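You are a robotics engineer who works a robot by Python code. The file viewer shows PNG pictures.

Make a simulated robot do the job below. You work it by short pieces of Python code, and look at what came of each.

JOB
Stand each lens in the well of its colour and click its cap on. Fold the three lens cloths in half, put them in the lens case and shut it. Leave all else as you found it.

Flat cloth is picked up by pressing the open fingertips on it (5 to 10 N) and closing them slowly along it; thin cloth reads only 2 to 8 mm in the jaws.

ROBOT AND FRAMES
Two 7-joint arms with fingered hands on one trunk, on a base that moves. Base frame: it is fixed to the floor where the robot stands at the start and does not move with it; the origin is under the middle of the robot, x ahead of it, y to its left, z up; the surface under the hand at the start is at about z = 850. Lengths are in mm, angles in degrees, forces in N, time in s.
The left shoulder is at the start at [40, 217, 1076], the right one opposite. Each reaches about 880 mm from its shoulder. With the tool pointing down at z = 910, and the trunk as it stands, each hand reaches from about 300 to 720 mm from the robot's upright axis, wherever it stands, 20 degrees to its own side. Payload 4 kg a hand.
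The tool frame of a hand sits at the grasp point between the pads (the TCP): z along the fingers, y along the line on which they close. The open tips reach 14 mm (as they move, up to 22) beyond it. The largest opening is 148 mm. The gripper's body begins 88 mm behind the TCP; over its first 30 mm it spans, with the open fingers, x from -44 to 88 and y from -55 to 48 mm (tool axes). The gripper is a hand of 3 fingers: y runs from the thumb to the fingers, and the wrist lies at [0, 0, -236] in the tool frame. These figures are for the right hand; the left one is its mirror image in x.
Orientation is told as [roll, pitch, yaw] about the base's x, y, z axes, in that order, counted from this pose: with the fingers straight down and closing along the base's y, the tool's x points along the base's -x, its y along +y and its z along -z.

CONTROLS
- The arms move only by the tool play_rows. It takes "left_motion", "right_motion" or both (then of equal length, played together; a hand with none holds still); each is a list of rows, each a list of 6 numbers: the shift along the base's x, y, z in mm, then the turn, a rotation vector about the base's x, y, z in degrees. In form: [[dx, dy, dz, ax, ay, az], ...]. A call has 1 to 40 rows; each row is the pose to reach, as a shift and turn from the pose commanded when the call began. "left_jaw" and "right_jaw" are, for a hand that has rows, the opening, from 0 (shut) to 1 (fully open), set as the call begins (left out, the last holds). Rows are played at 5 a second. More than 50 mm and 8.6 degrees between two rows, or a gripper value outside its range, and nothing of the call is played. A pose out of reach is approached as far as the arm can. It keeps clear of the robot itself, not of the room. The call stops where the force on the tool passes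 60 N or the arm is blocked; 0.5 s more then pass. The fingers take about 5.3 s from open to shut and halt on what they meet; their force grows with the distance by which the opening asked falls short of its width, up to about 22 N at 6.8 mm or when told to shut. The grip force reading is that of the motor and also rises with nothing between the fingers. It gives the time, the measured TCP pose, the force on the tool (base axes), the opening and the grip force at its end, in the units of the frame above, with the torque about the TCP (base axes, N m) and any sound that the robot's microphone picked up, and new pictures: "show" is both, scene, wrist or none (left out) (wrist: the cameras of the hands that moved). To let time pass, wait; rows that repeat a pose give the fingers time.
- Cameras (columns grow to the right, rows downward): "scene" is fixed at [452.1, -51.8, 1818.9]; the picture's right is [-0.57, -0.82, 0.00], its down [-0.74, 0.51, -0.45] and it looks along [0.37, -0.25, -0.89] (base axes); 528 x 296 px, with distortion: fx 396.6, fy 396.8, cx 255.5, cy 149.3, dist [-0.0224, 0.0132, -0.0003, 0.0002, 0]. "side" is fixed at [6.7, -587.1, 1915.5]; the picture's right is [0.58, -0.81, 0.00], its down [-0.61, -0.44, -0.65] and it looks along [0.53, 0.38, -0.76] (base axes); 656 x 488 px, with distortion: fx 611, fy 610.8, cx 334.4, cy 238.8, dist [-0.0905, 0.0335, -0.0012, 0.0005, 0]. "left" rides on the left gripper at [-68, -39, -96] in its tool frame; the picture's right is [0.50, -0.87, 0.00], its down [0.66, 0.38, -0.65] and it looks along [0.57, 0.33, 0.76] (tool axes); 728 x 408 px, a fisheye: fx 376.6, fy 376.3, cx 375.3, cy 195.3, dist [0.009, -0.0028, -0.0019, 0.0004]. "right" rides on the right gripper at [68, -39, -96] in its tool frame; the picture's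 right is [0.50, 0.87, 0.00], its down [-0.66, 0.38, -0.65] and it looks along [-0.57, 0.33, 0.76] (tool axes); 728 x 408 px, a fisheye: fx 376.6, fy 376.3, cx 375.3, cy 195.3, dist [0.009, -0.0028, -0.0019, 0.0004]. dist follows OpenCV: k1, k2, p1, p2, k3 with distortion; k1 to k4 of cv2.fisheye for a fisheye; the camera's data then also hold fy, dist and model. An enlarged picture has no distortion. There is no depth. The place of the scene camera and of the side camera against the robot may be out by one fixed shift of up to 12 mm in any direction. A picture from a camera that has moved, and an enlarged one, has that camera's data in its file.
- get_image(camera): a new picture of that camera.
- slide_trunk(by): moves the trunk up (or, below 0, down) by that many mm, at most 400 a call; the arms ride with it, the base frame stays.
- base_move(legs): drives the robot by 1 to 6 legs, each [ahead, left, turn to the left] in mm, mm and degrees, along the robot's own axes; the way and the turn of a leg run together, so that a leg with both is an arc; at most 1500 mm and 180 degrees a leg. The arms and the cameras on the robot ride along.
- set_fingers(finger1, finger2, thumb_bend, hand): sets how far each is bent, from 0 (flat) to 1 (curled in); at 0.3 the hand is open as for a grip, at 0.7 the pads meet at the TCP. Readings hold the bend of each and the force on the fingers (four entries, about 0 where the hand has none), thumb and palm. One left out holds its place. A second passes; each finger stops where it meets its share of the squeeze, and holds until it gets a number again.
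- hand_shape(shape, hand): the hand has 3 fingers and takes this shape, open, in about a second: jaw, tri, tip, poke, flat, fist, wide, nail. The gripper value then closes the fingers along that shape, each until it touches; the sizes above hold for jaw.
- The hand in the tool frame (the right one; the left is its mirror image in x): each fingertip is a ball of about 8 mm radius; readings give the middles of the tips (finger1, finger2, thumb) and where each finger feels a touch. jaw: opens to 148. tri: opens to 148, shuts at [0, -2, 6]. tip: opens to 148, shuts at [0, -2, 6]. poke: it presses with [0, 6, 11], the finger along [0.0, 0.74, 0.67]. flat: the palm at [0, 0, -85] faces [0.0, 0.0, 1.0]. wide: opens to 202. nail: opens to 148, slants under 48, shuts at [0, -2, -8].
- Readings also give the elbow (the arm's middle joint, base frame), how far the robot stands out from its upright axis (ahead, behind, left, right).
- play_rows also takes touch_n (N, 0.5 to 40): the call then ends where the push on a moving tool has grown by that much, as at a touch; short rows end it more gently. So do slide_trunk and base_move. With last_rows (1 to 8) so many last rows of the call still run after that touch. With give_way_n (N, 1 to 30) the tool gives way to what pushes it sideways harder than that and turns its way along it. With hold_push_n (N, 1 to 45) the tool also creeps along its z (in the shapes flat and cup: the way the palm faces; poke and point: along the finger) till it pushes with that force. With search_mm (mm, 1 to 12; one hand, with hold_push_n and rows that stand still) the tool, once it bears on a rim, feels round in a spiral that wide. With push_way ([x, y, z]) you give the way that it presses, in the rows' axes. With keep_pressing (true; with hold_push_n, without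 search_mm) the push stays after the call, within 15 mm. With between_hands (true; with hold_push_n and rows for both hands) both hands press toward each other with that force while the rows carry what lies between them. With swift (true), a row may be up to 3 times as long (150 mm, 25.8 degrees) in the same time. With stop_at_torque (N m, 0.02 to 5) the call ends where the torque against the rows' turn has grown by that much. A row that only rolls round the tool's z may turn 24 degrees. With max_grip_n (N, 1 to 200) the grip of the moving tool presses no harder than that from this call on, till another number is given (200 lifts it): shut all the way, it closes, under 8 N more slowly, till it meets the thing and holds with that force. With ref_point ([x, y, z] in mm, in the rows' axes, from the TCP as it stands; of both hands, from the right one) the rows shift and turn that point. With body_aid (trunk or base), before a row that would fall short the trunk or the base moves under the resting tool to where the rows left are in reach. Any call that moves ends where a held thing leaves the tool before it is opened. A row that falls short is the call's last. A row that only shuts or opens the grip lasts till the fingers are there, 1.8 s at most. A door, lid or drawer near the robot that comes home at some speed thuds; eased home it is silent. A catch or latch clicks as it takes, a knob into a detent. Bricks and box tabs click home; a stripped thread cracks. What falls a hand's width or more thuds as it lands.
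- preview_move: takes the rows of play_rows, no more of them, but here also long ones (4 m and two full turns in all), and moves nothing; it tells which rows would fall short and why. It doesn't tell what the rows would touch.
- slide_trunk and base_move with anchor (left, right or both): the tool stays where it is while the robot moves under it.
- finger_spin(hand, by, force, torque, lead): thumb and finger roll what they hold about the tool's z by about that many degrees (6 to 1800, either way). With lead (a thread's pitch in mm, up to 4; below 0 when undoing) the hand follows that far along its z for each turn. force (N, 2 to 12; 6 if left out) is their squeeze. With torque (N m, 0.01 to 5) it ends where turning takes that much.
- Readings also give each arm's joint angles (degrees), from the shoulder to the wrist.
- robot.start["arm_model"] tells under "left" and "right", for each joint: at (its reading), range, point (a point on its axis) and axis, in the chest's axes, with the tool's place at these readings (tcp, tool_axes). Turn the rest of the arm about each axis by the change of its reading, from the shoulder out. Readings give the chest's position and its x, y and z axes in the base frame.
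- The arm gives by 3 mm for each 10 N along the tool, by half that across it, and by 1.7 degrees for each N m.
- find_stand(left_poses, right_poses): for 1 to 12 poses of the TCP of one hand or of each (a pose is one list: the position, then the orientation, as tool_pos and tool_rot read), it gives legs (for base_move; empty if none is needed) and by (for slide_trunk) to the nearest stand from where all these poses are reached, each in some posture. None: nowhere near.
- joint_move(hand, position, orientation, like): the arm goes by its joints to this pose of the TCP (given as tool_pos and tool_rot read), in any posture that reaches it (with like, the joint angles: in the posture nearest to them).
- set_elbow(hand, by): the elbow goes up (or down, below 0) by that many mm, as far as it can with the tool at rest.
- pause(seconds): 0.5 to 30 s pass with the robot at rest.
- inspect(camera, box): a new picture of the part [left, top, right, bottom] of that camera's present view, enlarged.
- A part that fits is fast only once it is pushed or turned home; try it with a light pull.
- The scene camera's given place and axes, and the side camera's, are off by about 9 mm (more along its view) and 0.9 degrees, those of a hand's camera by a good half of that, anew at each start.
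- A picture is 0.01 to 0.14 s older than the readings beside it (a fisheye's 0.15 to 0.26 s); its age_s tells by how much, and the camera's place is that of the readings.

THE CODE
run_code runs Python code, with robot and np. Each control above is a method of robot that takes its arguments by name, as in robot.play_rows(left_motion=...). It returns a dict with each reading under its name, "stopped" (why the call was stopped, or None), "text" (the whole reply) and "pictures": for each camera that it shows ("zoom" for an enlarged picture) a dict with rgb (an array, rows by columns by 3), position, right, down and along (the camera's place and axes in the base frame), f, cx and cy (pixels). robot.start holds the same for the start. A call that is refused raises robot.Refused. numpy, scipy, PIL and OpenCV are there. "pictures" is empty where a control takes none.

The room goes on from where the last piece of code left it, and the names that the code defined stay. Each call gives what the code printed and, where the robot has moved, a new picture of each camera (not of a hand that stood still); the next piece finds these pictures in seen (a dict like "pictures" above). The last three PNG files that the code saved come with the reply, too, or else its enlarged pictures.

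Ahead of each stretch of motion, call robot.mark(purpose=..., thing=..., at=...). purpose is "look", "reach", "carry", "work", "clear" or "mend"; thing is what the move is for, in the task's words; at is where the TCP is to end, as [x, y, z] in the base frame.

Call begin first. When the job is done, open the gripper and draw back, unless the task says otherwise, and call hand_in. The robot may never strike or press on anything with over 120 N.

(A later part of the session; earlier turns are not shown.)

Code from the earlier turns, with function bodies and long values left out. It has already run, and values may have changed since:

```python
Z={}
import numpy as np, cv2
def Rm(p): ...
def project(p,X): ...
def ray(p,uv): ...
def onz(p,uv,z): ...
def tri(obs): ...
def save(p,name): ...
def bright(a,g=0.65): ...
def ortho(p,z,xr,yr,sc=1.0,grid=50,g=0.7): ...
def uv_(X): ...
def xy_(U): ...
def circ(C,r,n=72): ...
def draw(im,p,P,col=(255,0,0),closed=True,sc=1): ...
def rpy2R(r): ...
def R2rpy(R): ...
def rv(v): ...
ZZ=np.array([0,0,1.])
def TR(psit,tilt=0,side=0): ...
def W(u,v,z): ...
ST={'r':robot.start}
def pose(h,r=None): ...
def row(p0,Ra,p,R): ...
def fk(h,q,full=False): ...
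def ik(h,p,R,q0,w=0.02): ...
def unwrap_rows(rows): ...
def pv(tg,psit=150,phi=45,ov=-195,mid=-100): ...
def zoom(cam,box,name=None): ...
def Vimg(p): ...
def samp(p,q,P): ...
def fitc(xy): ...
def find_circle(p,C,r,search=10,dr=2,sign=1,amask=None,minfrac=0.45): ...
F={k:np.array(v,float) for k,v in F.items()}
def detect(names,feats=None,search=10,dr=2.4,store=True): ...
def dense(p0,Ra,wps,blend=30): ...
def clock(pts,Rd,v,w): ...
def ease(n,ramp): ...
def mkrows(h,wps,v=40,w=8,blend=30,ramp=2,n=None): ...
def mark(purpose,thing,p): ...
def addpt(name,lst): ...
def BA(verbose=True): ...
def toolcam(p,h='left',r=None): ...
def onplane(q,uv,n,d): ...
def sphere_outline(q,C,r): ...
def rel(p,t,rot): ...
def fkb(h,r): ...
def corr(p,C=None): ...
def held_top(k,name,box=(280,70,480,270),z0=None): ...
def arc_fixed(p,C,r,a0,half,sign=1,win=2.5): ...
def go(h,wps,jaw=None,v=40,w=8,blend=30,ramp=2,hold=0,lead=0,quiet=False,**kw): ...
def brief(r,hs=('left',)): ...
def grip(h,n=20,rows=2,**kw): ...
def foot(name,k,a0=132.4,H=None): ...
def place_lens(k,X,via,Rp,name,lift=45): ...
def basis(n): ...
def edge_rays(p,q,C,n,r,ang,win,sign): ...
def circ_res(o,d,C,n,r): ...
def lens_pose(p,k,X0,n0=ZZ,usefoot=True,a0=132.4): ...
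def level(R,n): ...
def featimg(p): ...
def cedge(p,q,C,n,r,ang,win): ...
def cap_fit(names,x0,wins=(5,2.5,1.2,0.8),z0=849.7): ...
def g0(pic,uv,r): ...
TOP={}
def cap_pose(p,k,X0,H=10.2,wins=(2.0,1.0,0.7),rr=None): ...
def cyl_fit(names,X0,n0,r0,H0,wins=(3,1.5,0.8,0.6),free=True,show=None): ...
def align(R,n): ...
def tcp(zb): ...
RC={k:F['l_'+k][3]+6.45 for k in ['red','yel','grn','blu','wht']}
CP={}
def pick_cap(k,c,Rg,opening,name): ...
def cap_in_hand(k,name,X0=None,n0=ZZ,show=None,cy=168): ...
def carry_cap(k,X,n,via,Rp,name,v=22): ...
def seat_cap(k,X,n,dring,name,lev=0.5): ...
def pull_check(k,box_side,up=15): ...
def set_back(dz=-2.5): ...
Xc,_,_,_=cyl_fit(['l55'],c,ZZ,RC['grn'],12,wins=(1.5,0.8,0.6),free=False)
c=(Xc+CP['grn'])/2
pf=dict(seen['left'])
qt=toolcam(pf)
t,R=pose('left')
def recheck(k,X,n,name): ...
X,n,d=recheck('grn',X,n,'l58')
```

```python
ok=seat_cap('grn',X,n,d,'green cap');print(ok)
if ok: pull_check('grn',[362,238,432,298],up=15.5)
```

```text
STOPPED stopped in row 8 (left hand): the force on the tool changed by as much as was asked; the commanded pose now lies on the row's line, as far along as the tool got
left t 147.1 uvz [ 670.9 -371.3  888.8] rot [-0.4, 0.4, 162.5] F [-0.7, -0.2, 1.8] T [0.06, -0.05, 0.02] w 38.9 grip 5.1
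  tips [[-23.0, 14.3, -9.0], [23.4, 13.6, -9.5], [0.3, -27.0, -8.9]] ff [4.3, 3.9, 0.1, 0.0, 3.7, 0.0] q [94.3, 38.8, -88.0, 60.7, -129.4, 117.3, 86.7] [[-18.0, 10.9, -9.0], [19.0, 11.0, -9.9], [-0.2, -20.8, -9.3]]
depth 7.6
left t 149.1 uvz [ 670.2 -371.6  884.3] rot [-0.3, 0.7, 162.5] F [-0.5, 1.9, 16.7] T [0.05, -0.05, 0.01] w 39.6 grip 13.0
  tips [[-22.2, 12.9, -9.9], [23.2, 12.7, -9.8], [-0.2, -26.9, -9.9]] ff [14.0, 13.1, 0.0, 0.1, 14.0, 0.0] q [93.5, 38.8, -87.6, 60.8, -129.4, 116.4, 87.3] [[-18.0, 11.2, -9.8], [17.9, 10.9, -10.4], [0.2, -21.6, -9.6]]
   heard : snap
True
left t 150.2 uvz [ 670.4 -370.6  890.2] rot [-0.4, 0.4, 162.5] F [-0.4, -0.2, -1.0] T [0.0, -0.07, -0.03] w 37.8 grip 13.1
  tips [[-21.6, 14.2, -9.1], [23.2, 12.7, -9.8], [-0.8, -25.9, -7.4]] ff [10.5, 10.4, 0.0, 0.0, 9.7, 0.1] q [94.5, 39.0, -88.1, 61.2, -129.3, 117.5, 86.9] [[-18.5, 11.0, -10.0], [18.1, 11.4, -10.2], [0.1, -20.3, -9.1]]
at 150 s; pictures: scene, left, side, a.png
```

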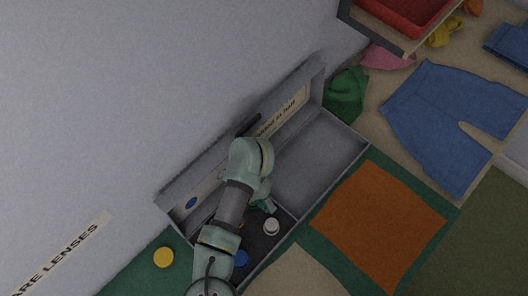

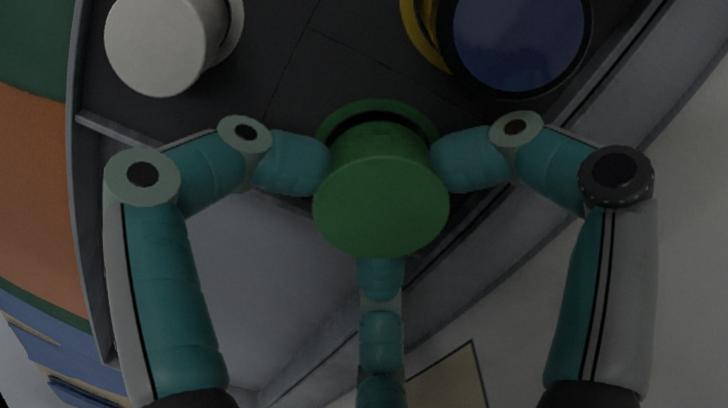

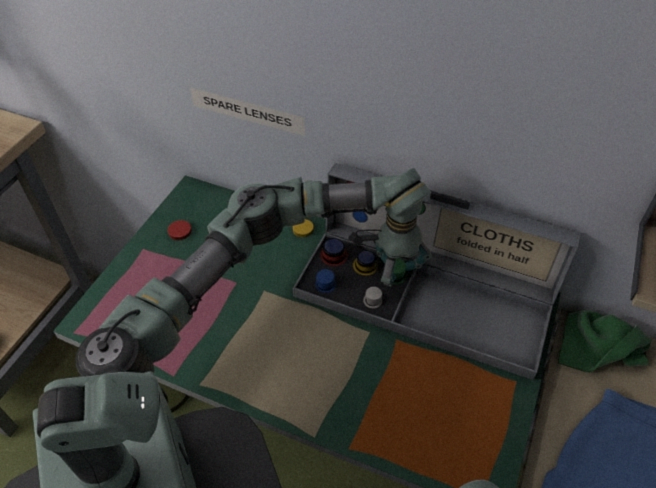

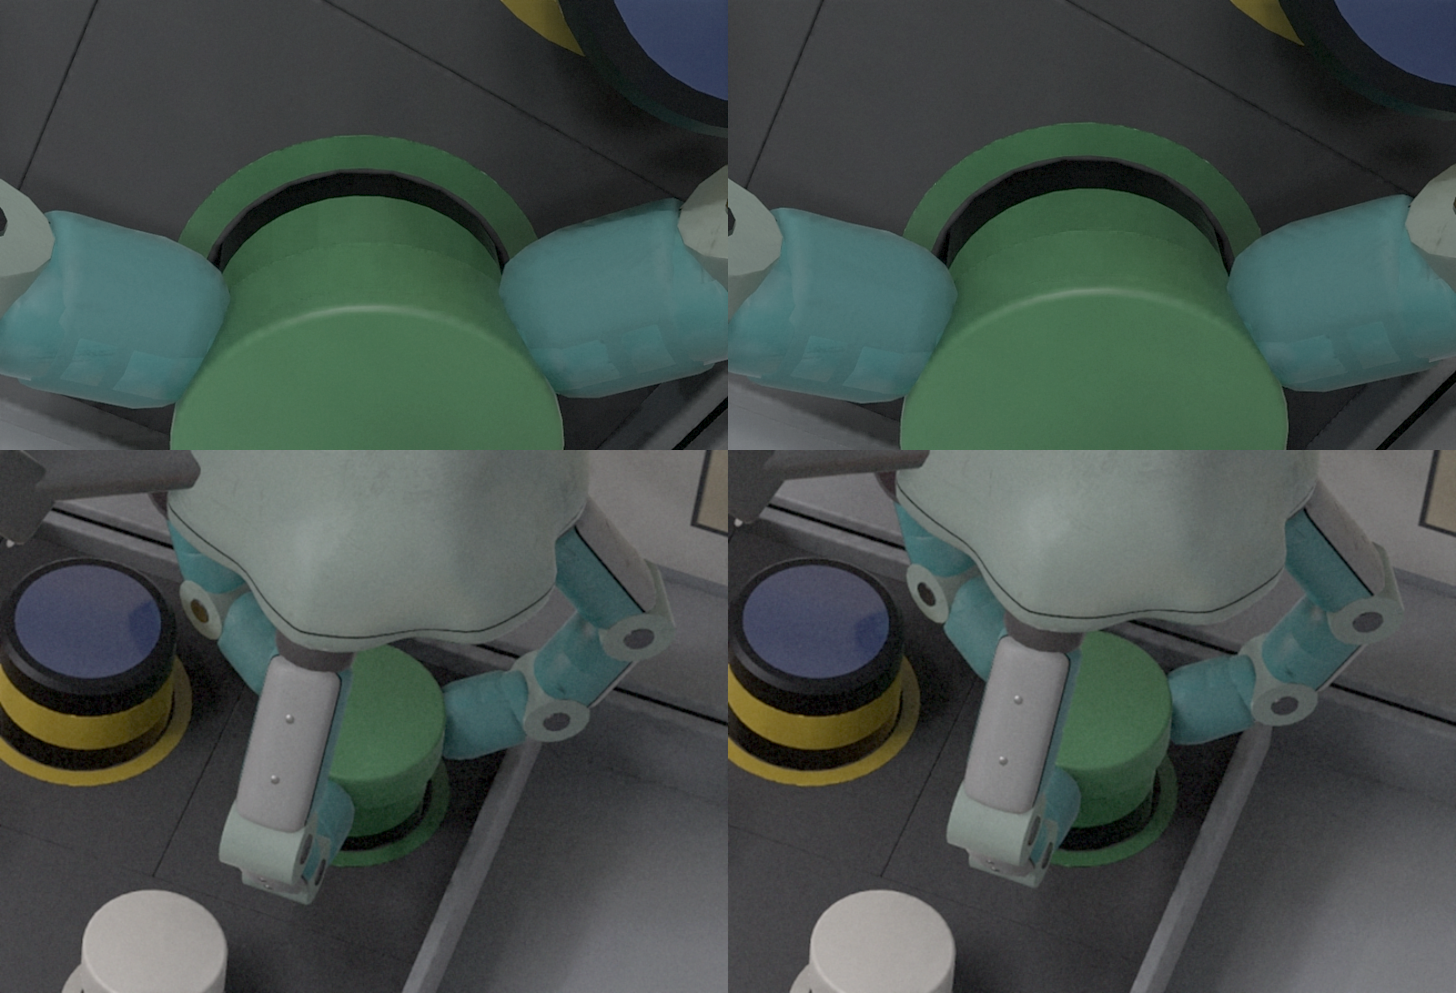

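```python
set_back()
t,R=pose('left');Gy=W(712.9,-107.6,850);Ry=TR(157)
mark('reach','yellow cap',Gy)
r=go('left',[(t+[0,0,34],R,14),(W(655,-330,925),TR(150),25),(W(660,-112,922),Ry,30),(np.r_[Gy[:2],902],Ry)],jaw=48,lead=1,v=36,hold=4)
zoom('left',[310,70,490,250],'l59');Xc,_,_,_=cyl_fit(['l59'],CP['yel'],ZZ,RC['yel'],12,wins=(2.5,1.5,0.8,0.6),free=False,show='a.png')
save(bright(zoom('side',[245,130,365,255],'s31')['rgb']),'b.png')
```

```text
left t 155.6 uvz [ 713.1 -106.9  901.5] rot [0.1, 0.1, 169.2] F [-0.2, 0.3, 0.2] T [-0.09, -0.04, -0.01] w 48.4 grip 0.0
  tips [[-27.7, 15.9, -7.7], [27.2, 15.8, -7.7], [0.1, -32.0, -8.2]] ff [0.0, 0.0, 0.0, 0.0, 0.1, 0.0] q [100.0, 71.7, -91.9, 75.3, -130.4, 121.0, 73.0] 
   left_mean force : [-0.28, 0.13, -0.06]
bottom [ 728.45 -121.75  848.68] lean(u,v) [0.1 0.1] r 24.07 H 12.0 res 0.048
at 156 s; pictures: scene, left, side, a.png, b.png
```

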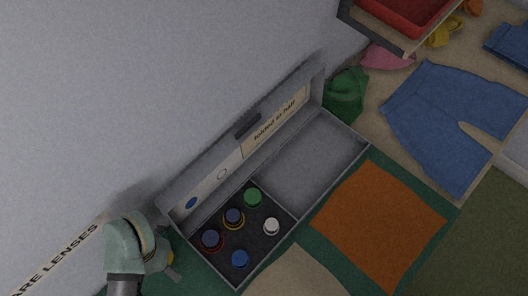

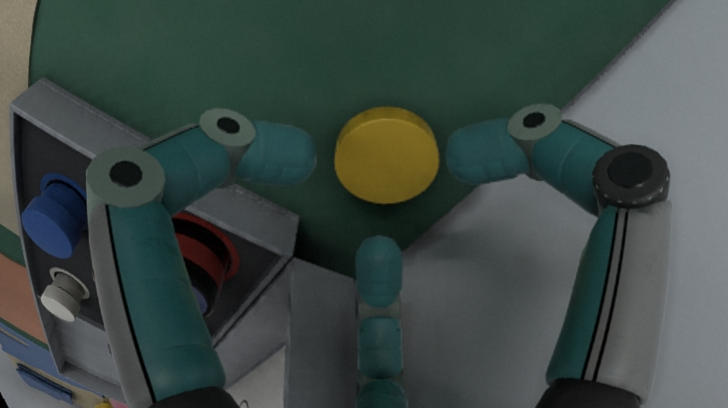

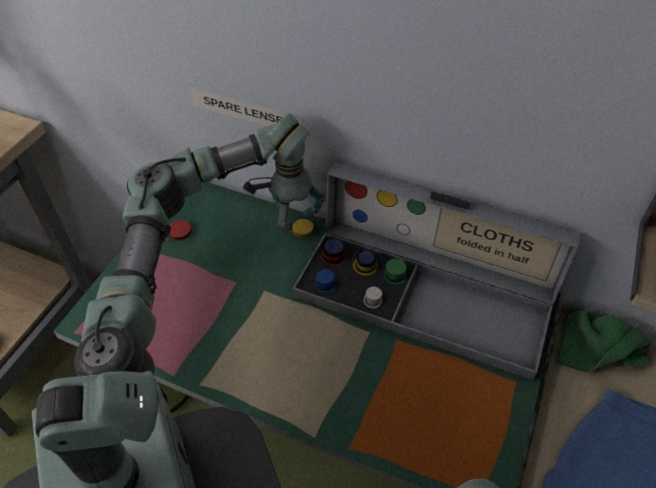

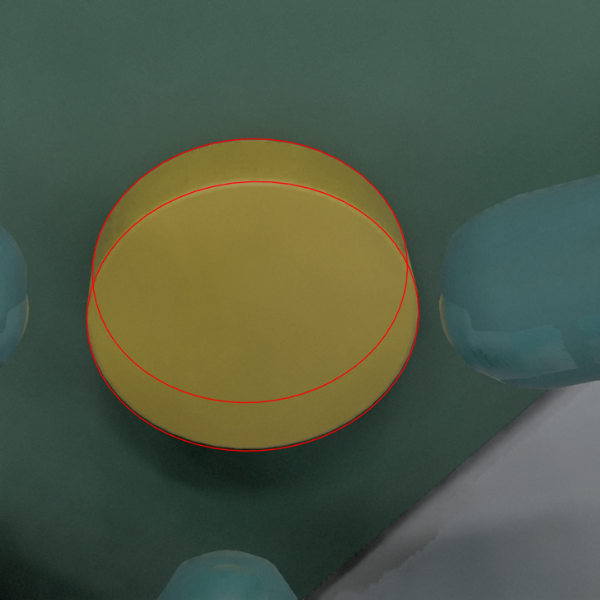

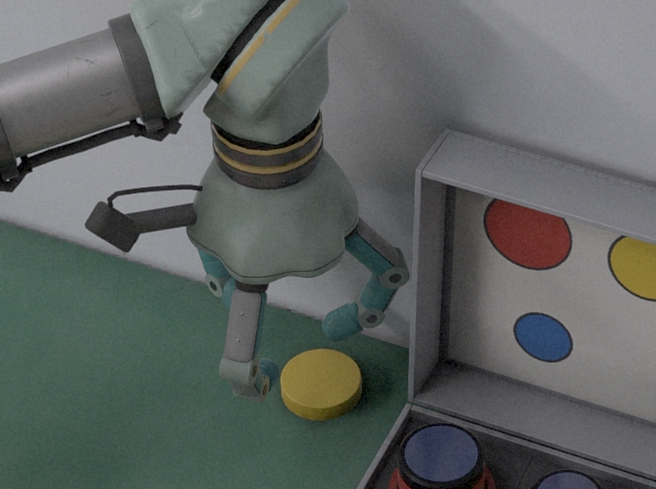

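```python
r=go('left',[(np.r_[Gy[:2],859],Ry)],jaw=96,v=4,ramp=1.5,touch_n=3.5)
z=pose('left')[0][2]
if 862<z<867.5:
    r=robot.play_rows(left_motion=[[0.]*6],left_jaw=74/148.);ST['r']=r;brief(r)
```

```text
STOPPED stopped in row 12 (left hand): the force on the tool changed by as much as was asked; the commanded pose now lies on the row's line, as far along as the tool got
left t 158.6 uvz [ 712.3 -108.4  865.5] rot [0.2, 0.0, 169.6] F [-0.6, 0.7, 1.1] T [-0.14, -0.07, 0.01] w 96.8 grip 0.0
  tips [[-47.9, 27.6, 5.6], [49.1, 27.9, 5.4], [-0.6, -56.6, 6.5]] ff [0.1, 0.8, 0.1, 0.1, 0.0, 0.0] q [93.9, 72.2, -90.1, 76.3, -127.5, 114.5, 77.5] [None, [50.9, 28.1, 14.9], None]
left t 159.8 uvz [ 712.4 -108.   865.6] rot [0.1, 0.0, 169.7] F [-0.3, 0.7, 1.8] T [-0.09, -0.06, 0.01] w 73.3 grip 0.0
  tips [[-38.0, 21.8, 5.7], [38.7, 22.9, 6.8], [-0.2, -45.2, 5.2]] ff [0.7, 0.7, 0.0, 0.1, 0.0, 0.1] q [93.9, 72.2, -90.1, 76.3, -127.5, 114.5, 77.6] [[-37.7, 22.1, 15.0], [40.1, 22.0, 14.6], None]
   left_mean force : [-0.22, 0.02, 1.13]
at 160 s; pictures: scene, left, side
```

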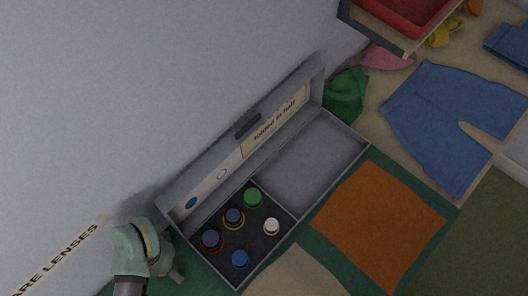

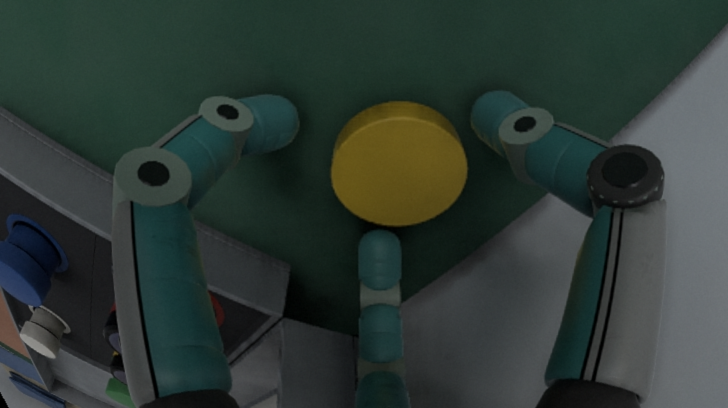

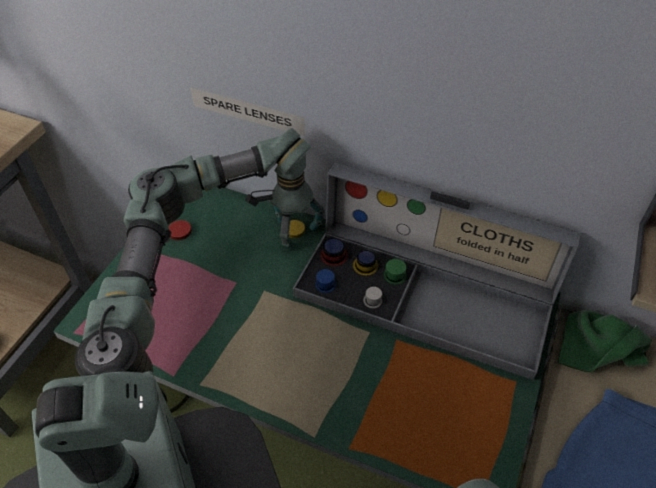

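```python
r=robot.play_rows(left_motion=[[0,0,-z,0,0,0] for z in (3.2,6.4,9.6,12.5,13,13)],left_jaw=52/148.,touch_n=15);ST['r']=r;brief(r)
t,R=pose('left');X,n=cap_in_hand('yel','l60',np.r_[t[:2],848.5],show='a.png',cy=190)
```

```text
left t 161.6 uvz [ 712.4 -108.6  852.1] rot [-0.1, 0.0, 169.7] F [0.1, 1.1, 1.3] T [-0.1, 0.01, 0.02] w 45.4 grip 1.1
  tips [[-23.8, 12.4, -9.2], [26.3, 15.5, -7.4], [-0.2, -33.9, -6.5]] ff [1.1, 2.0, 0.0, 0.1, 3.4, 0.0] q [91.8, 72.1, -89.7, 76.4, -126.7, 112.2, 78.9] [[-19.9, 8.9, -8.8], [19.7, 11.8, -8.4], [0.1, -27.0, -6.7]]
bottom [ 714.61 -105.24  849.04] lean(u,v) [-0.6 -0.9] r 24.07 H 12.0 res 0.045
   in tool [ 0.74 -3.95  3.06] [-0.2  1. ]
at 162 s; pictures: scene, left, side, a.png
```

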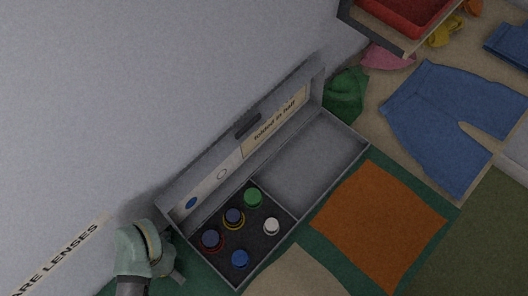

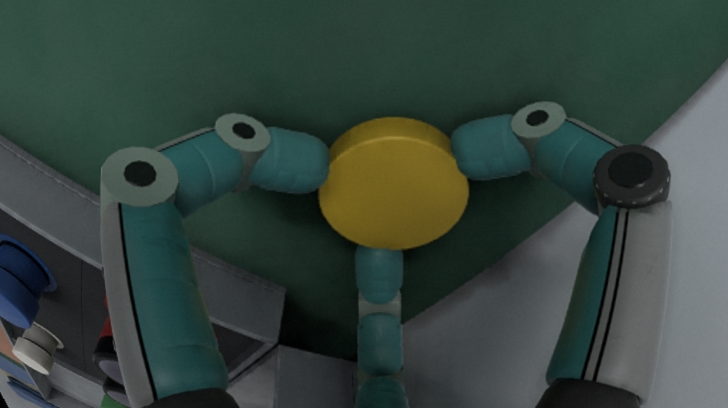

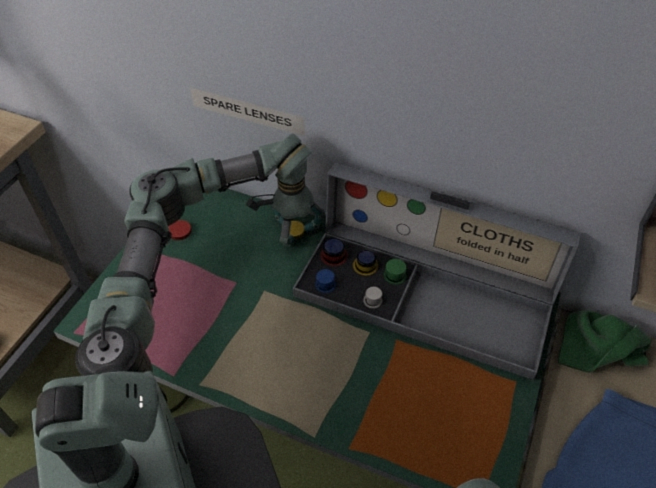

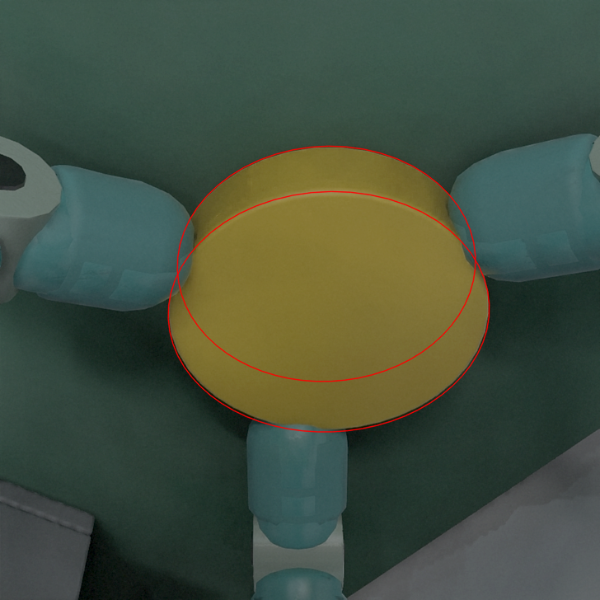

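```python
r=go('left',[(np.r_[X[:2],853.0],Ry)],jaw=54,v=2,ramp=1,hold=2)
t,R=pose('left');X,n=cap_in_hand('yel','l61',X,cy=190)
```

```text
left t 163.4 uvz [ 715.1 -104.5  853.8] rot [-0.1, 0.0, 169.2] F [0.7, 1.4, 3.2] T [-0.01, -0.03, -0.02] w 51.0 grip 0.2
  tips [[-27.2, 15.1, -6.3], [29.2, 18.6, -6.5], [0.0, -35.9, -5.0]] ff [0.0, 0.0, 0.0, 0.1, 3.1, 0.0] q [92.1, 72.2, -89.9, 75.6, -126.8, 112.5, 77.4] [None, None, [-0.2, -33.2, 3.6]]
   left_mean force : [-0.54, -0.89, 1.71]
bottom [ 715.4  -104.67  848.72] lean(u,v) [-0.1  0.1] r 24.07 H 12.0 res 0.048
   in tool [0.3  0.06 5.08] [-0.2 -0.2]
at 163 s; pictures: scene, left, side, 253_zoom.png
```

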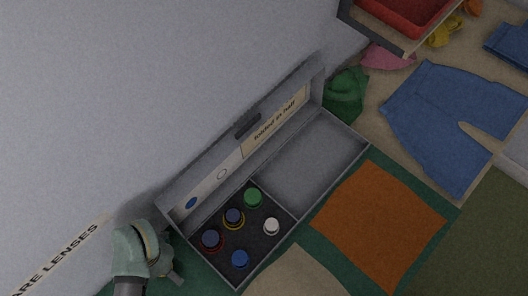

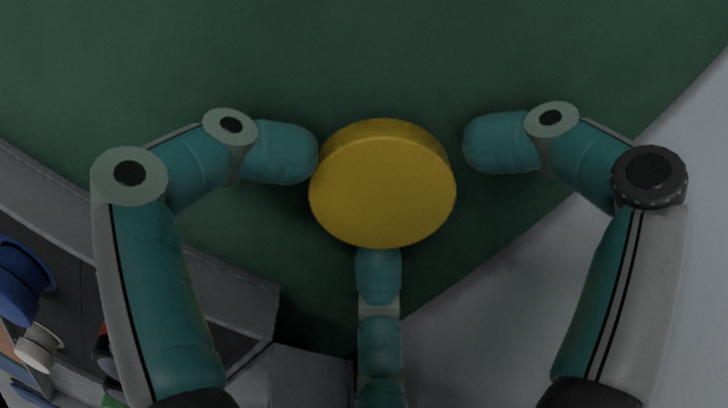

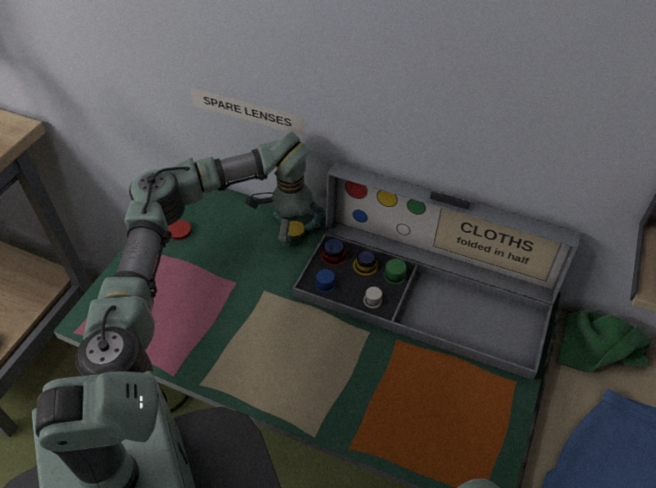

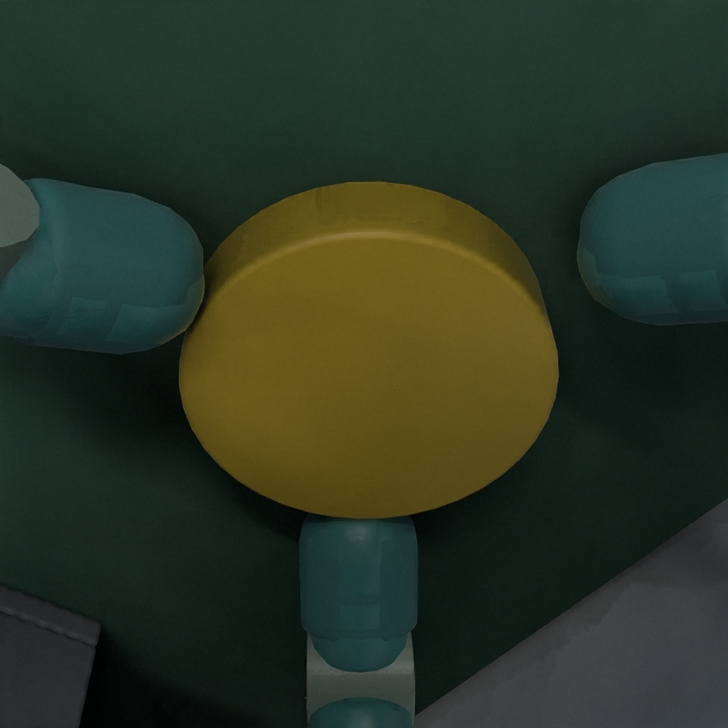

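```python
r=robot.play_rows(left_motion=[[0,0,-z,0,0,0] for z in (2.0,3.4,4.2,4.6,4.6,4.6,4.6)],left_jaw=0.0,max_grip_n=5,touch_n=12);ST['r']=r;brief(r)
t,R=pose('left');X,n=cap_in_hand('yel','l62',X,show='a.png',cy=190)
```

```text
left t 165.0 uvz [ 714.7 -105.   850.9] rot [-0.1, 0.1, 169.2] F [-0.2, 0.8, 6.5] T [0.04, -0.1, 0.02] w 46.0 grip 4.6
  tips [[-25.1, 13.7, -9.3], [27.1, 15.1, -7.9], [-0.4, -31.9, -7.3]] ff [3.6, 5.3, 0.1, 0.0, 5.3, 0.1] q [91.5, 72.3, -89.7, 75.8, -126.6, 111.7, 77.9] [[-18.8, 11.0, -9.2], [22.1, 13.0, -4.0], [-0.5, -26.9, -1.3]]
   left_mean force : [-0.39, 0.94, 6.35]
bottom [ 716.09 -104.14  848.3 ] lean(u,v) [-0.   0.1] r 24.07 H 12.0 res 0.045
   in tool [ 0.91 -1.35  2.6 ] [ 0.  -0.2]
at 165 s; pictures: scene, left, side, a.png
```

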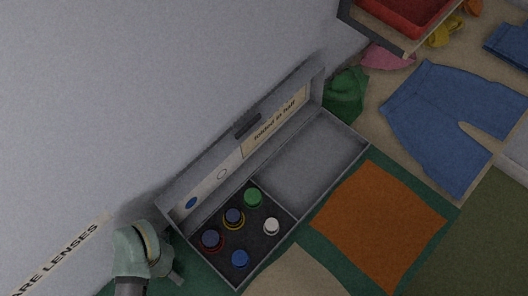

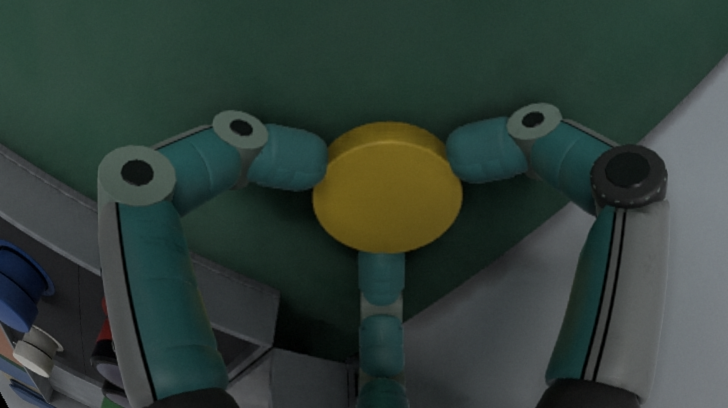

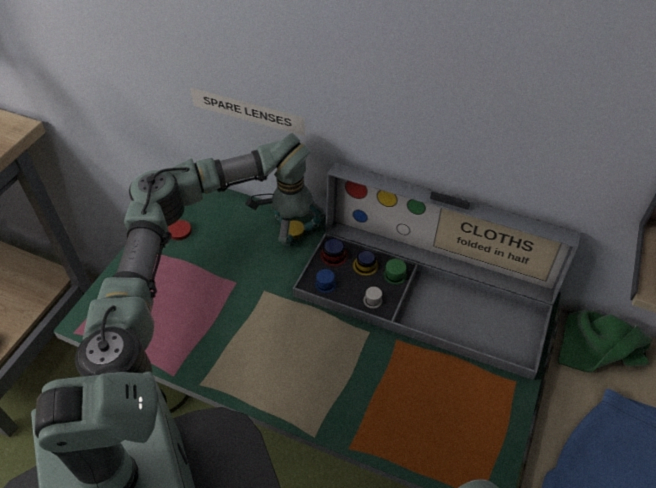

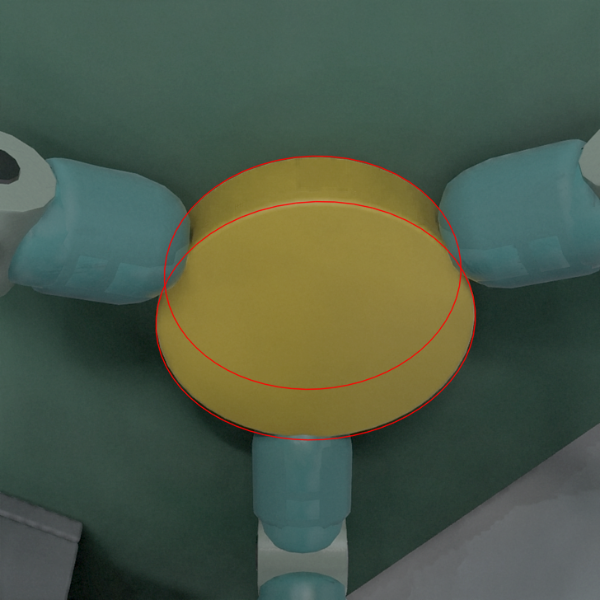

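```python
t,R=pose('left');tips=np.array(ST['r']['left_fingertips'],float);Pw=t+tips@R.T
ax=Pw[1]-Pw[2];ax[2]=0;ax/=np.linalg.norm(ax);mid=(Pw[1]+Pw[2])/2
if (rv(ax*3)@(Pw[0]-mid))[2]>(Pw[0]-mid)[2]: ax=-ax
rows=[]
for a in (1,2,3,3,3):
    d=mid+rv(ax*a)@(t-mid)-t+[0,0,-0.15*a];rows.append([float(x) for x in np.r_[d,ax*a]])
r=robot.play_rows(left_motion=rows,touch_n=12);ST['r']=r;brief(r)
t,R=pose('left');X,n=cap_in_hand('yel','l63',X,show='a.png',cy=190)
print('tip heights',(t+np.array(r['left_fingertips'])@R.T)[:,2].round(1),'cap top',round(X[2]+12,1))
```

```text
left t 166.2 uvz [ 714.8 -105.1  850.4] rot [-1.5, 2.6, 169.3] F [-2.0, -0.5, 8.5] T [0.11, 0.01, 0.06] w 46.0 grip 5.3
  tips [[-24.1, 13.9, -9.0], [27.1, 15.1, -7.9], [-0.4, -31.9, -7.3]] ff [6.0, 5.0, 0.0, 0.1, 5.4, 0.1] q [90.9, 73.5, -89.0, 79.3, -127.9, 109.5, 81.4] [[-20.2, 12.0, -6.2], [22.7, 14.2, -5.2], [-3.5, -25.4, -3.2]]
   left_mean force : [-1.88, -0.28, 8.19]
bottom [ 716.18 -104.18  848.08] lean(u,v) [-0.1  0.3] r 24.07 H 12.0 res 0.048
   in tool [ 0.79 -1.37  2.39] [ 2.4 -1.7]
tip heights [857.9 859.1 858.5] cap top 860.1
at 166 s; pictures: scene, side, a.png
```

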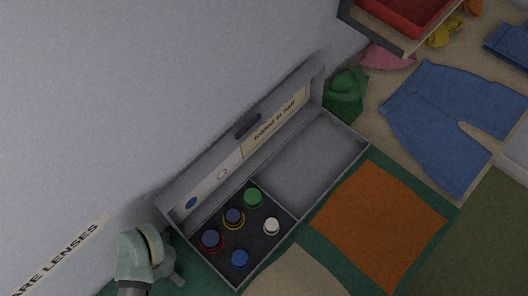

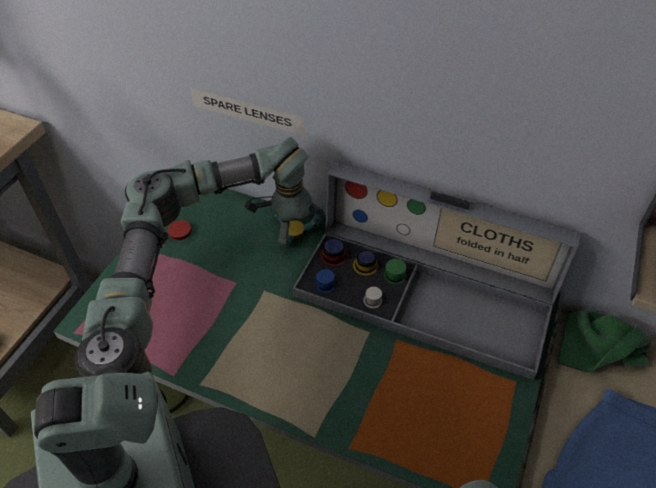

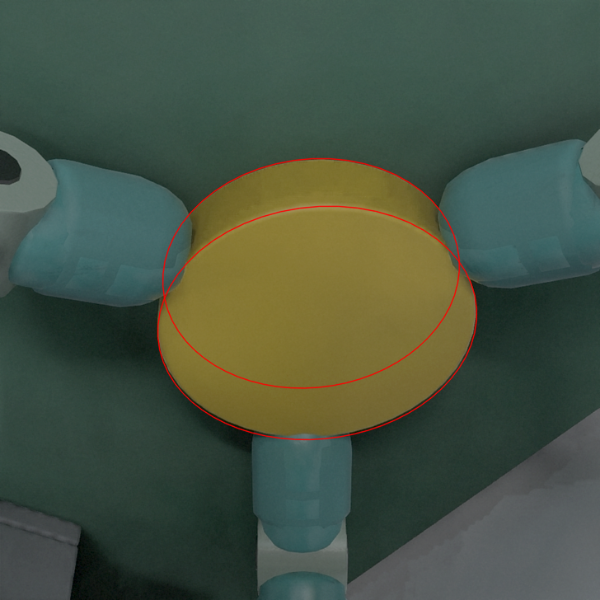

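```python
t,R=pose('left');off=R.T@(X-t);nt=R.T@n;Rp=rv([0,0,-7])@R
mark('carry','yellow cap',TOP['yel']+[0,0,-5])
r=go('left',[(t+[0,0,15],R,8),(W(660,-108,868),Rp)],v=14,ramp=2.5,hold=1)
t,R=pose('left');X,n=cap_in_hand('yel','l64',t+R@off,R@nt,show='a.png',cy=190)
print('tips below cap top',(12-(t+np.array(r['left_fingertips'])@R.T-X)@n).round(1))
```

```text
left t 168.6 uvz [ 660.5 -108.   864.6] rot [-1.2, 2.4, 162.0] F [0.0, -0.5, 0.0] T [0.07, 0.01, 0.01] w 46.9 grip 4.8
  tips [[-24.5, 12.3, -7.6], [26.8, 15.0, -6.3], [0.1, -31.3, -6.8]] ff [3.1, 2.9, 0.1, 0.1, 2.8, 0.1] q [92.6, 79.0, -88.3, 95.1, -128.7, 113.3, 82.4] [[-18.6, 11.0, -8.0], [21.6, 11.9, -6.8], [0.1, -25.3, -7.9]]
bottom [ 662.08 -107.18  861.07] lean(u,v) [-3.1 -0.2] r 24.07 H 12.0 res 0.046
   in tool [ 0.8  -1.38  3.6 ] [-0.2  0.6]
tips below cap top [0.6 2.  1.9]
at 169 s; pictures: scene, left, side, a.png
```

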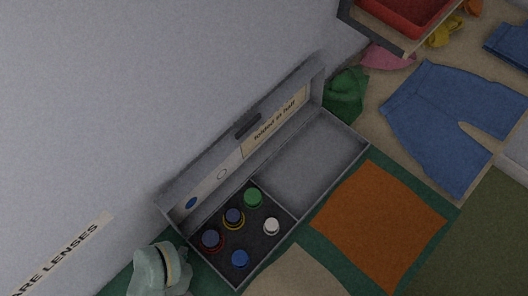

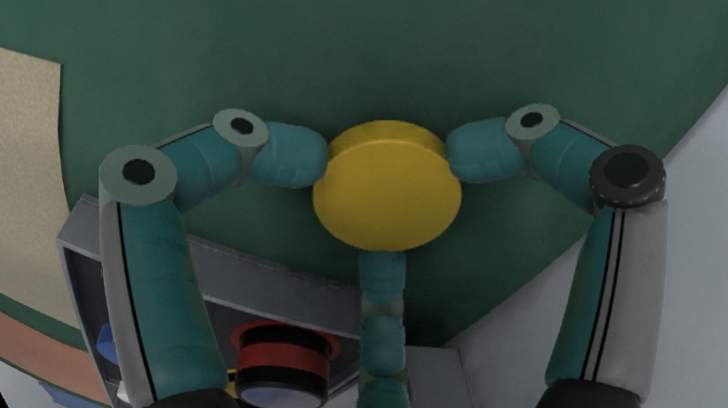

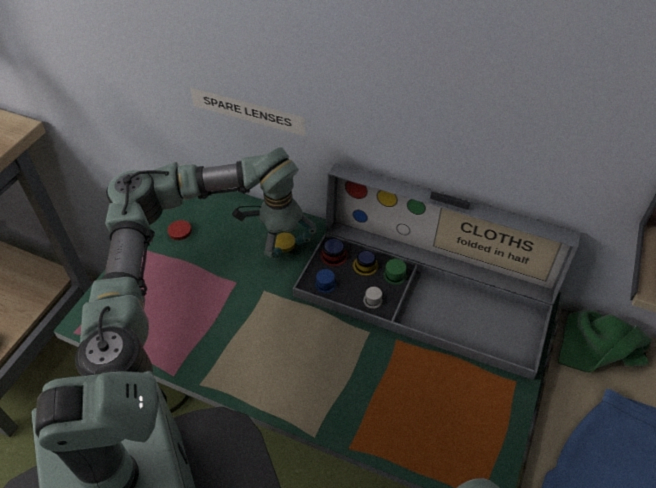

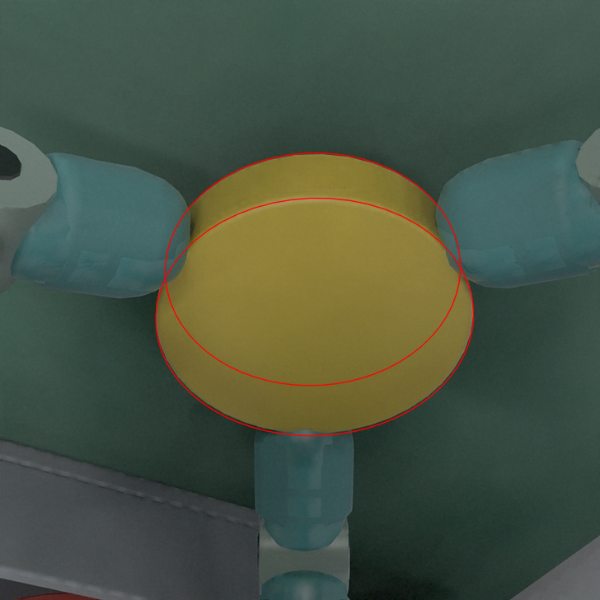

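```python
t,R=pose('left');off=R.T@(X-t);Rv=TR(150)
mark('mend','yellow cap',[t[0],t[1],850])
r=go('left',[(np.r_[t[:2],857],Rv,2),(np.r_[t[:2],848],Rv)],v=4,w=2,ramp=1,touch_n=3)
t,R=pose('left');c=t+R@off
d=np.r_[c[:2]-t[:2],0]
r=robot.play_rows(left_motion=[[0.]*6,list(d*0.5)+[0,0,0],list(d)+[0,0,0],list(d)+[0,0,0]],left_jaw=50.5/148.);ST['r']=r;brief(r)
t,R=pose('left');X,n=cap_in_hand('yel','l65',np.r_[c[:2],848.4],cy=190)
```

```text
STOPPED stopped in row 6 (left hand): the force on the tool changed by as much as was asked; the commanded pose now lies on the row's line, as far along as the tool got
left t 170.5 uvz [ 659.8 -107.8  851.4] rot [-0.5, 0.2, 162.5] F [-0.6, 0.4, 0.6] T [-0.05, -0.1, 0.0] w 45.4 grip 4.5
  tips [[-24.5, 12.3, -7.6], [26.8, 15.0, -6.3], [0.1, -31.3, -6.8]] ff [3.1, 3.2, 0.0, 0.0, 3.2, 0.1] q [90.9, 78.1, -88.5, 92.8, -127.2, 112.6, 82.0] [[-19.0, 10.5, -8.3], [22.3, 11.6, -8.7], [0.2, -25.0, -8.2]]
left t 172.1 uvz [ 661.6 -107.5  851.9] rot [-0.5, 0.3, 162.5] F [-0.8, -1.6, 2.5] T [-0.06, -0.13, -0.02] w 48.6 grip 0.1
  tips [[-27.9, 14.1, -8.0], [29.4, 17.6, -7.0], [0.2, -34.1, -7.5]] ff [0.1, 2.4, 0.0, 0.1, 0.0, 0.1] q [90.9, 78.0, -88.5, 92.4, -127.2, 112.5, 81.6] [None, [23.8, 16.5, 1.0], None]
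bottom [ 662.04 -108.13  847.82] lean(u,v) [-0.1  0.2] r 24.07 H 12.0 res 0.046
   in tool [0.73 0.37 4.08] [ 0.1 -0.6]
at 172 s; pictures: scene, left, side, 266_zoom.png
```

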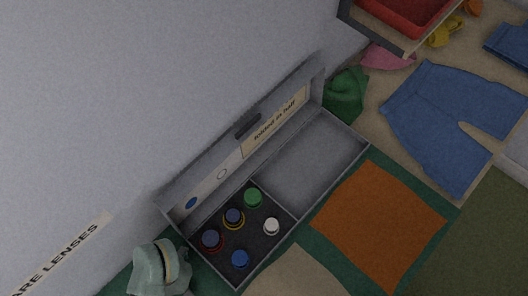

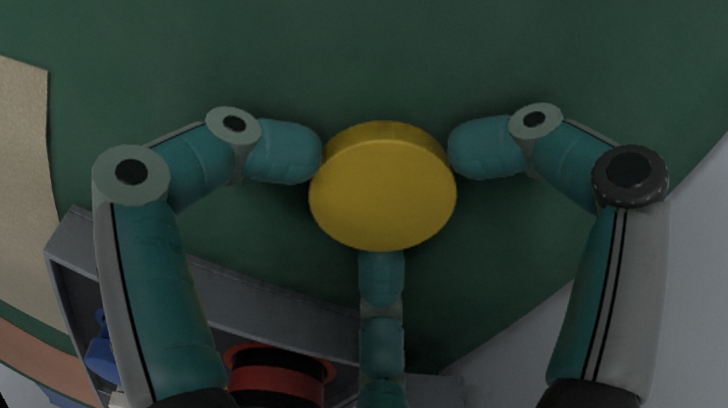

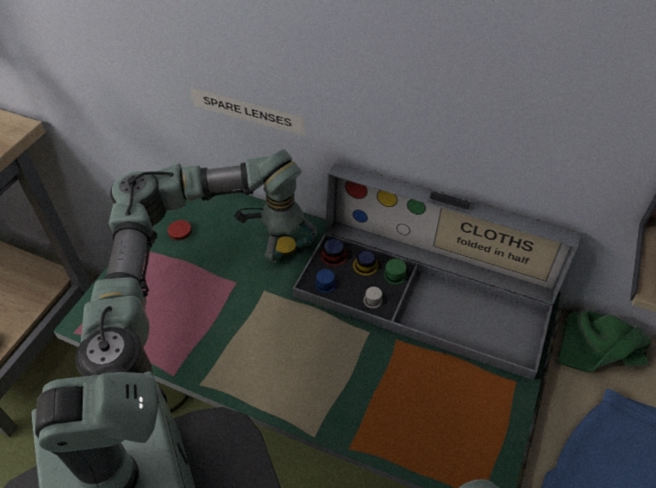

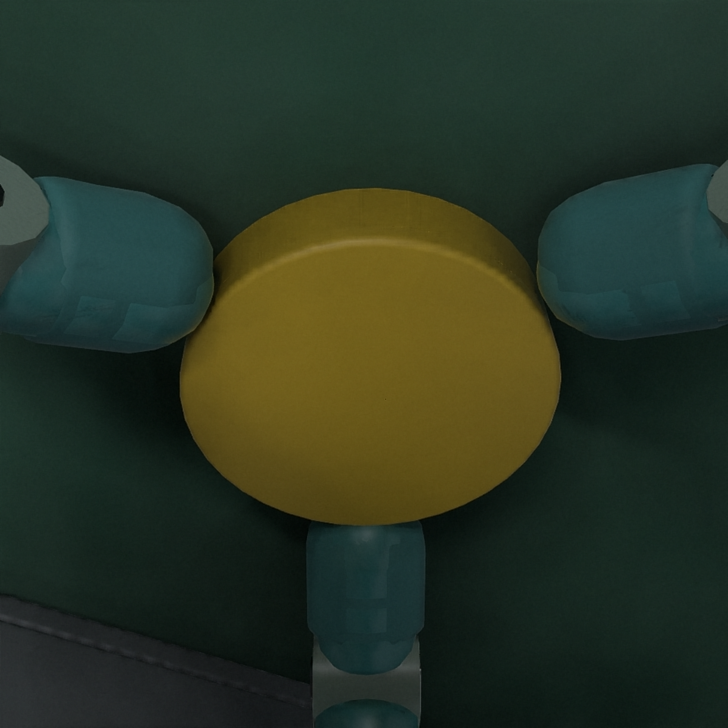

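```python
t,R=pose('left');Rv=TR(150,0.9)
r=go('left',[(np.r_[(X[:2]+t[:2])/2,t[2]-2.6],Rv)],v=1.5,w=1,ramp=0.5,hold=1)
r=robot.play_rows(left_motion=[[0,0,-z,0,0,0] for z in (0.4,0.8,0.8,0.8,0.8)],left_jaw=0.0,max_grip_n=5);ST['r']=r;brief(r)
t,R=pose('left');X,n=cap_in_hand('yel','l66',X,show='a.png',cy=190)
print('tips below cap top',(12-(t+np.array(r['left_fingertips'])@R.T-X)@n).round(1))
```

```text
left t 172.9 uvz [ 661.5 -107.1  851.5] rot [-0.4, 0.9, 162.4] F [-0.8, 1.0, 6.8] T [0.06, -0.2, -0.05] w 48.4 grip 0.1
  tips [[-27.9, 14.1, -8.0], [29.8, 16.3, -6.6], [-0.2, -32.5, -7.2]] ff [0.0, 2.0, 0.0, 0.0, 4.5, 0.0] q [90.5, 78.4, -88.2, 92.9, -127.0, 111.6, 82.1] [None, [23.8, 18.1, 0.5], [-3.7, -27.7, 1.3]]
left t 174.6 uvz [ 662.5 -108.3  850. ] rot [-0.3, 1.0, 162.5] F [0.3, -0.3, 4.5] T [-0.01, -0.16, 0.05] w 46.6 grip 5.3
  tips [[-24.7, 13.2, -8.3], [27.9, 15.5, -8.0], [0.2, -31.5, -8.1]] ff [3.4, 6.1, 0.0, 0.1, 3.9, 0.1] q [90.3, 78.3, -88.2, 92.7, -126.8, 111.2, 82.3] [[-19.2, 10.7, -10.0], [22.6, 14.0, -6.0], [-1.1, -26.0, -5.3]]
   left_mean force : [0.2, -0.07, 4.67]
bottom [ 663.74 -108.25  848.62] lean(u,v) [-0.  -0.2] r 24.07 H 12.0 res 0.048
   in tool [ 1.02 -0.65  1.41] [ 1.1 -0.2]
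tips below cap top [2.8 2.1 2.4]
at 175 s; pictures: scene, side, a.png
```

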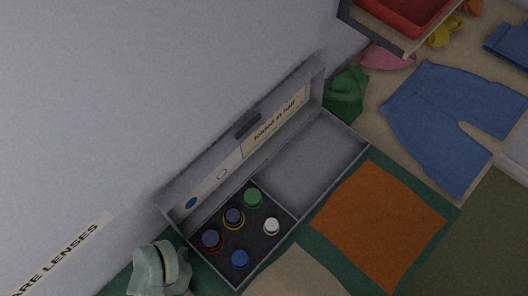

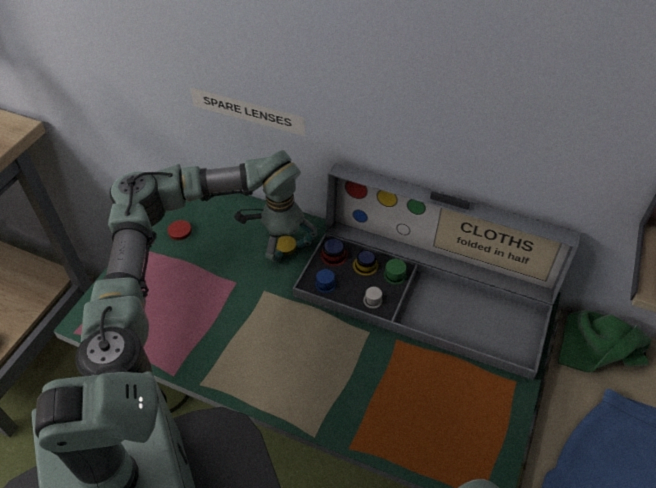

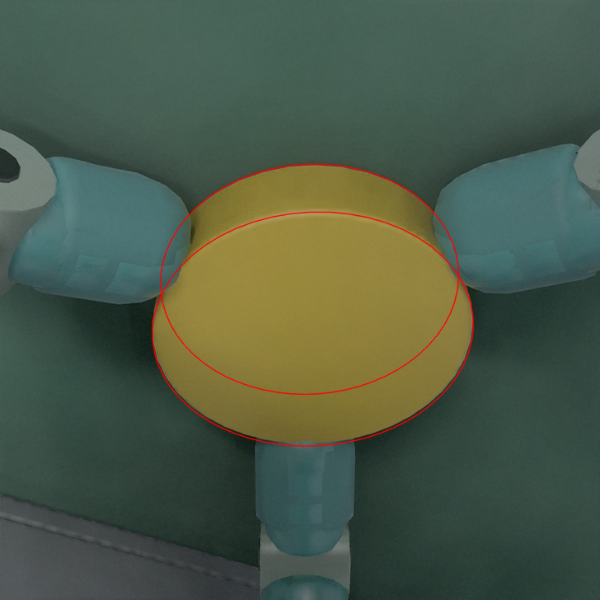

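```python
def carry_cap(k,X,n,via,Rp,name,v=22):
    t,R=pose('left');off=R.T@(X-t);nt=R.T@n;T_=TOP[k]
    tcp=lambda zb: np.r_[T_[:2],zb]-Rp@off
    r=go('left',via+[(tcp(T_[2]+18),Rp,10),(tcp(T_[2]+9),Rp)],v=v,w=5,ramp=3,hold=4)
    if r['stopped']: return None,None,None
    t,R=pose('left');X,n=cap_in_hand(k,name,t+R@off,R@nt,cy=185)
    p=Z[name];q=corr(p);im=bright(p['rgb']).copy();rl=F['l_'+k][3]
    draw(im,q,circ(T_-[0,0,1.5],rl+3.95),(255,255,0));draw(im,q,circ(F['w_'+k][:3],F['w_'+k][3]),(0,255,0));save(im,'a.png')
    C,nn,sd=arc_fixed(p,F['w_'+k][:3],F['w_'+k][3]-0.15,np.degrees(np.arctan2(*(q['position']-T_)[1::-1])),55,win=2)
    d=C-F['w_'+k][:3];print('ring seen - model',uv_(d)[0].round(2),nn,'cap - lens',uv_(X-T_)[0].round(2));return X,n,d
t,R=pose('left');Rp=TR(152,1)
mark('carry','yellow cap',TOP['yel']+[0,0,-6])
X,n,d=carry_cap('yel',X,n,[(W(656,-110,921),Rp,30),(W(657,-270,922),Rp,25)],Rp,'l67',v=22)
```

```text
left t 178.5 uvz [ 669.4 -303.1  906.7] rot [-0.3, 0.5, 164.5] F [-0.2, 0.6, 0.4] T [-0.13, -0.03, 0.02] w 46.0 grip 4.8
  tips [[-24.7, 13.2, -8.3], [28.0, 14.0, -7.8], [0.2, -31.5, -8.1]] ff [2.9, 3.3, 0.1, 0.1, 2.6, 0.1] q [94.7, 49.7, -84.7, 73.2, -132.8, 122.8, 87.2] [[-19.2, 10.2, -10.5], [22.8, 11.4, -8.0], [1.3, -25.2, -8.6]]
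   left_mean force : [-0.46, 0.43, 0.19]
bottom [ 670.59 -302.59  904.84] lean(u,v) [ 1.2 -1. ] r 24.07 H 12.0 res 0.049
   in tool [ 0.76 -1.    1.87] [2. 0.]
ring seen - model [-0.53  0.02  0.  ] 60 cap - lens [-0.44  0.98  6.25]
at 179 s; pictures: scene, left, side, a.png
```

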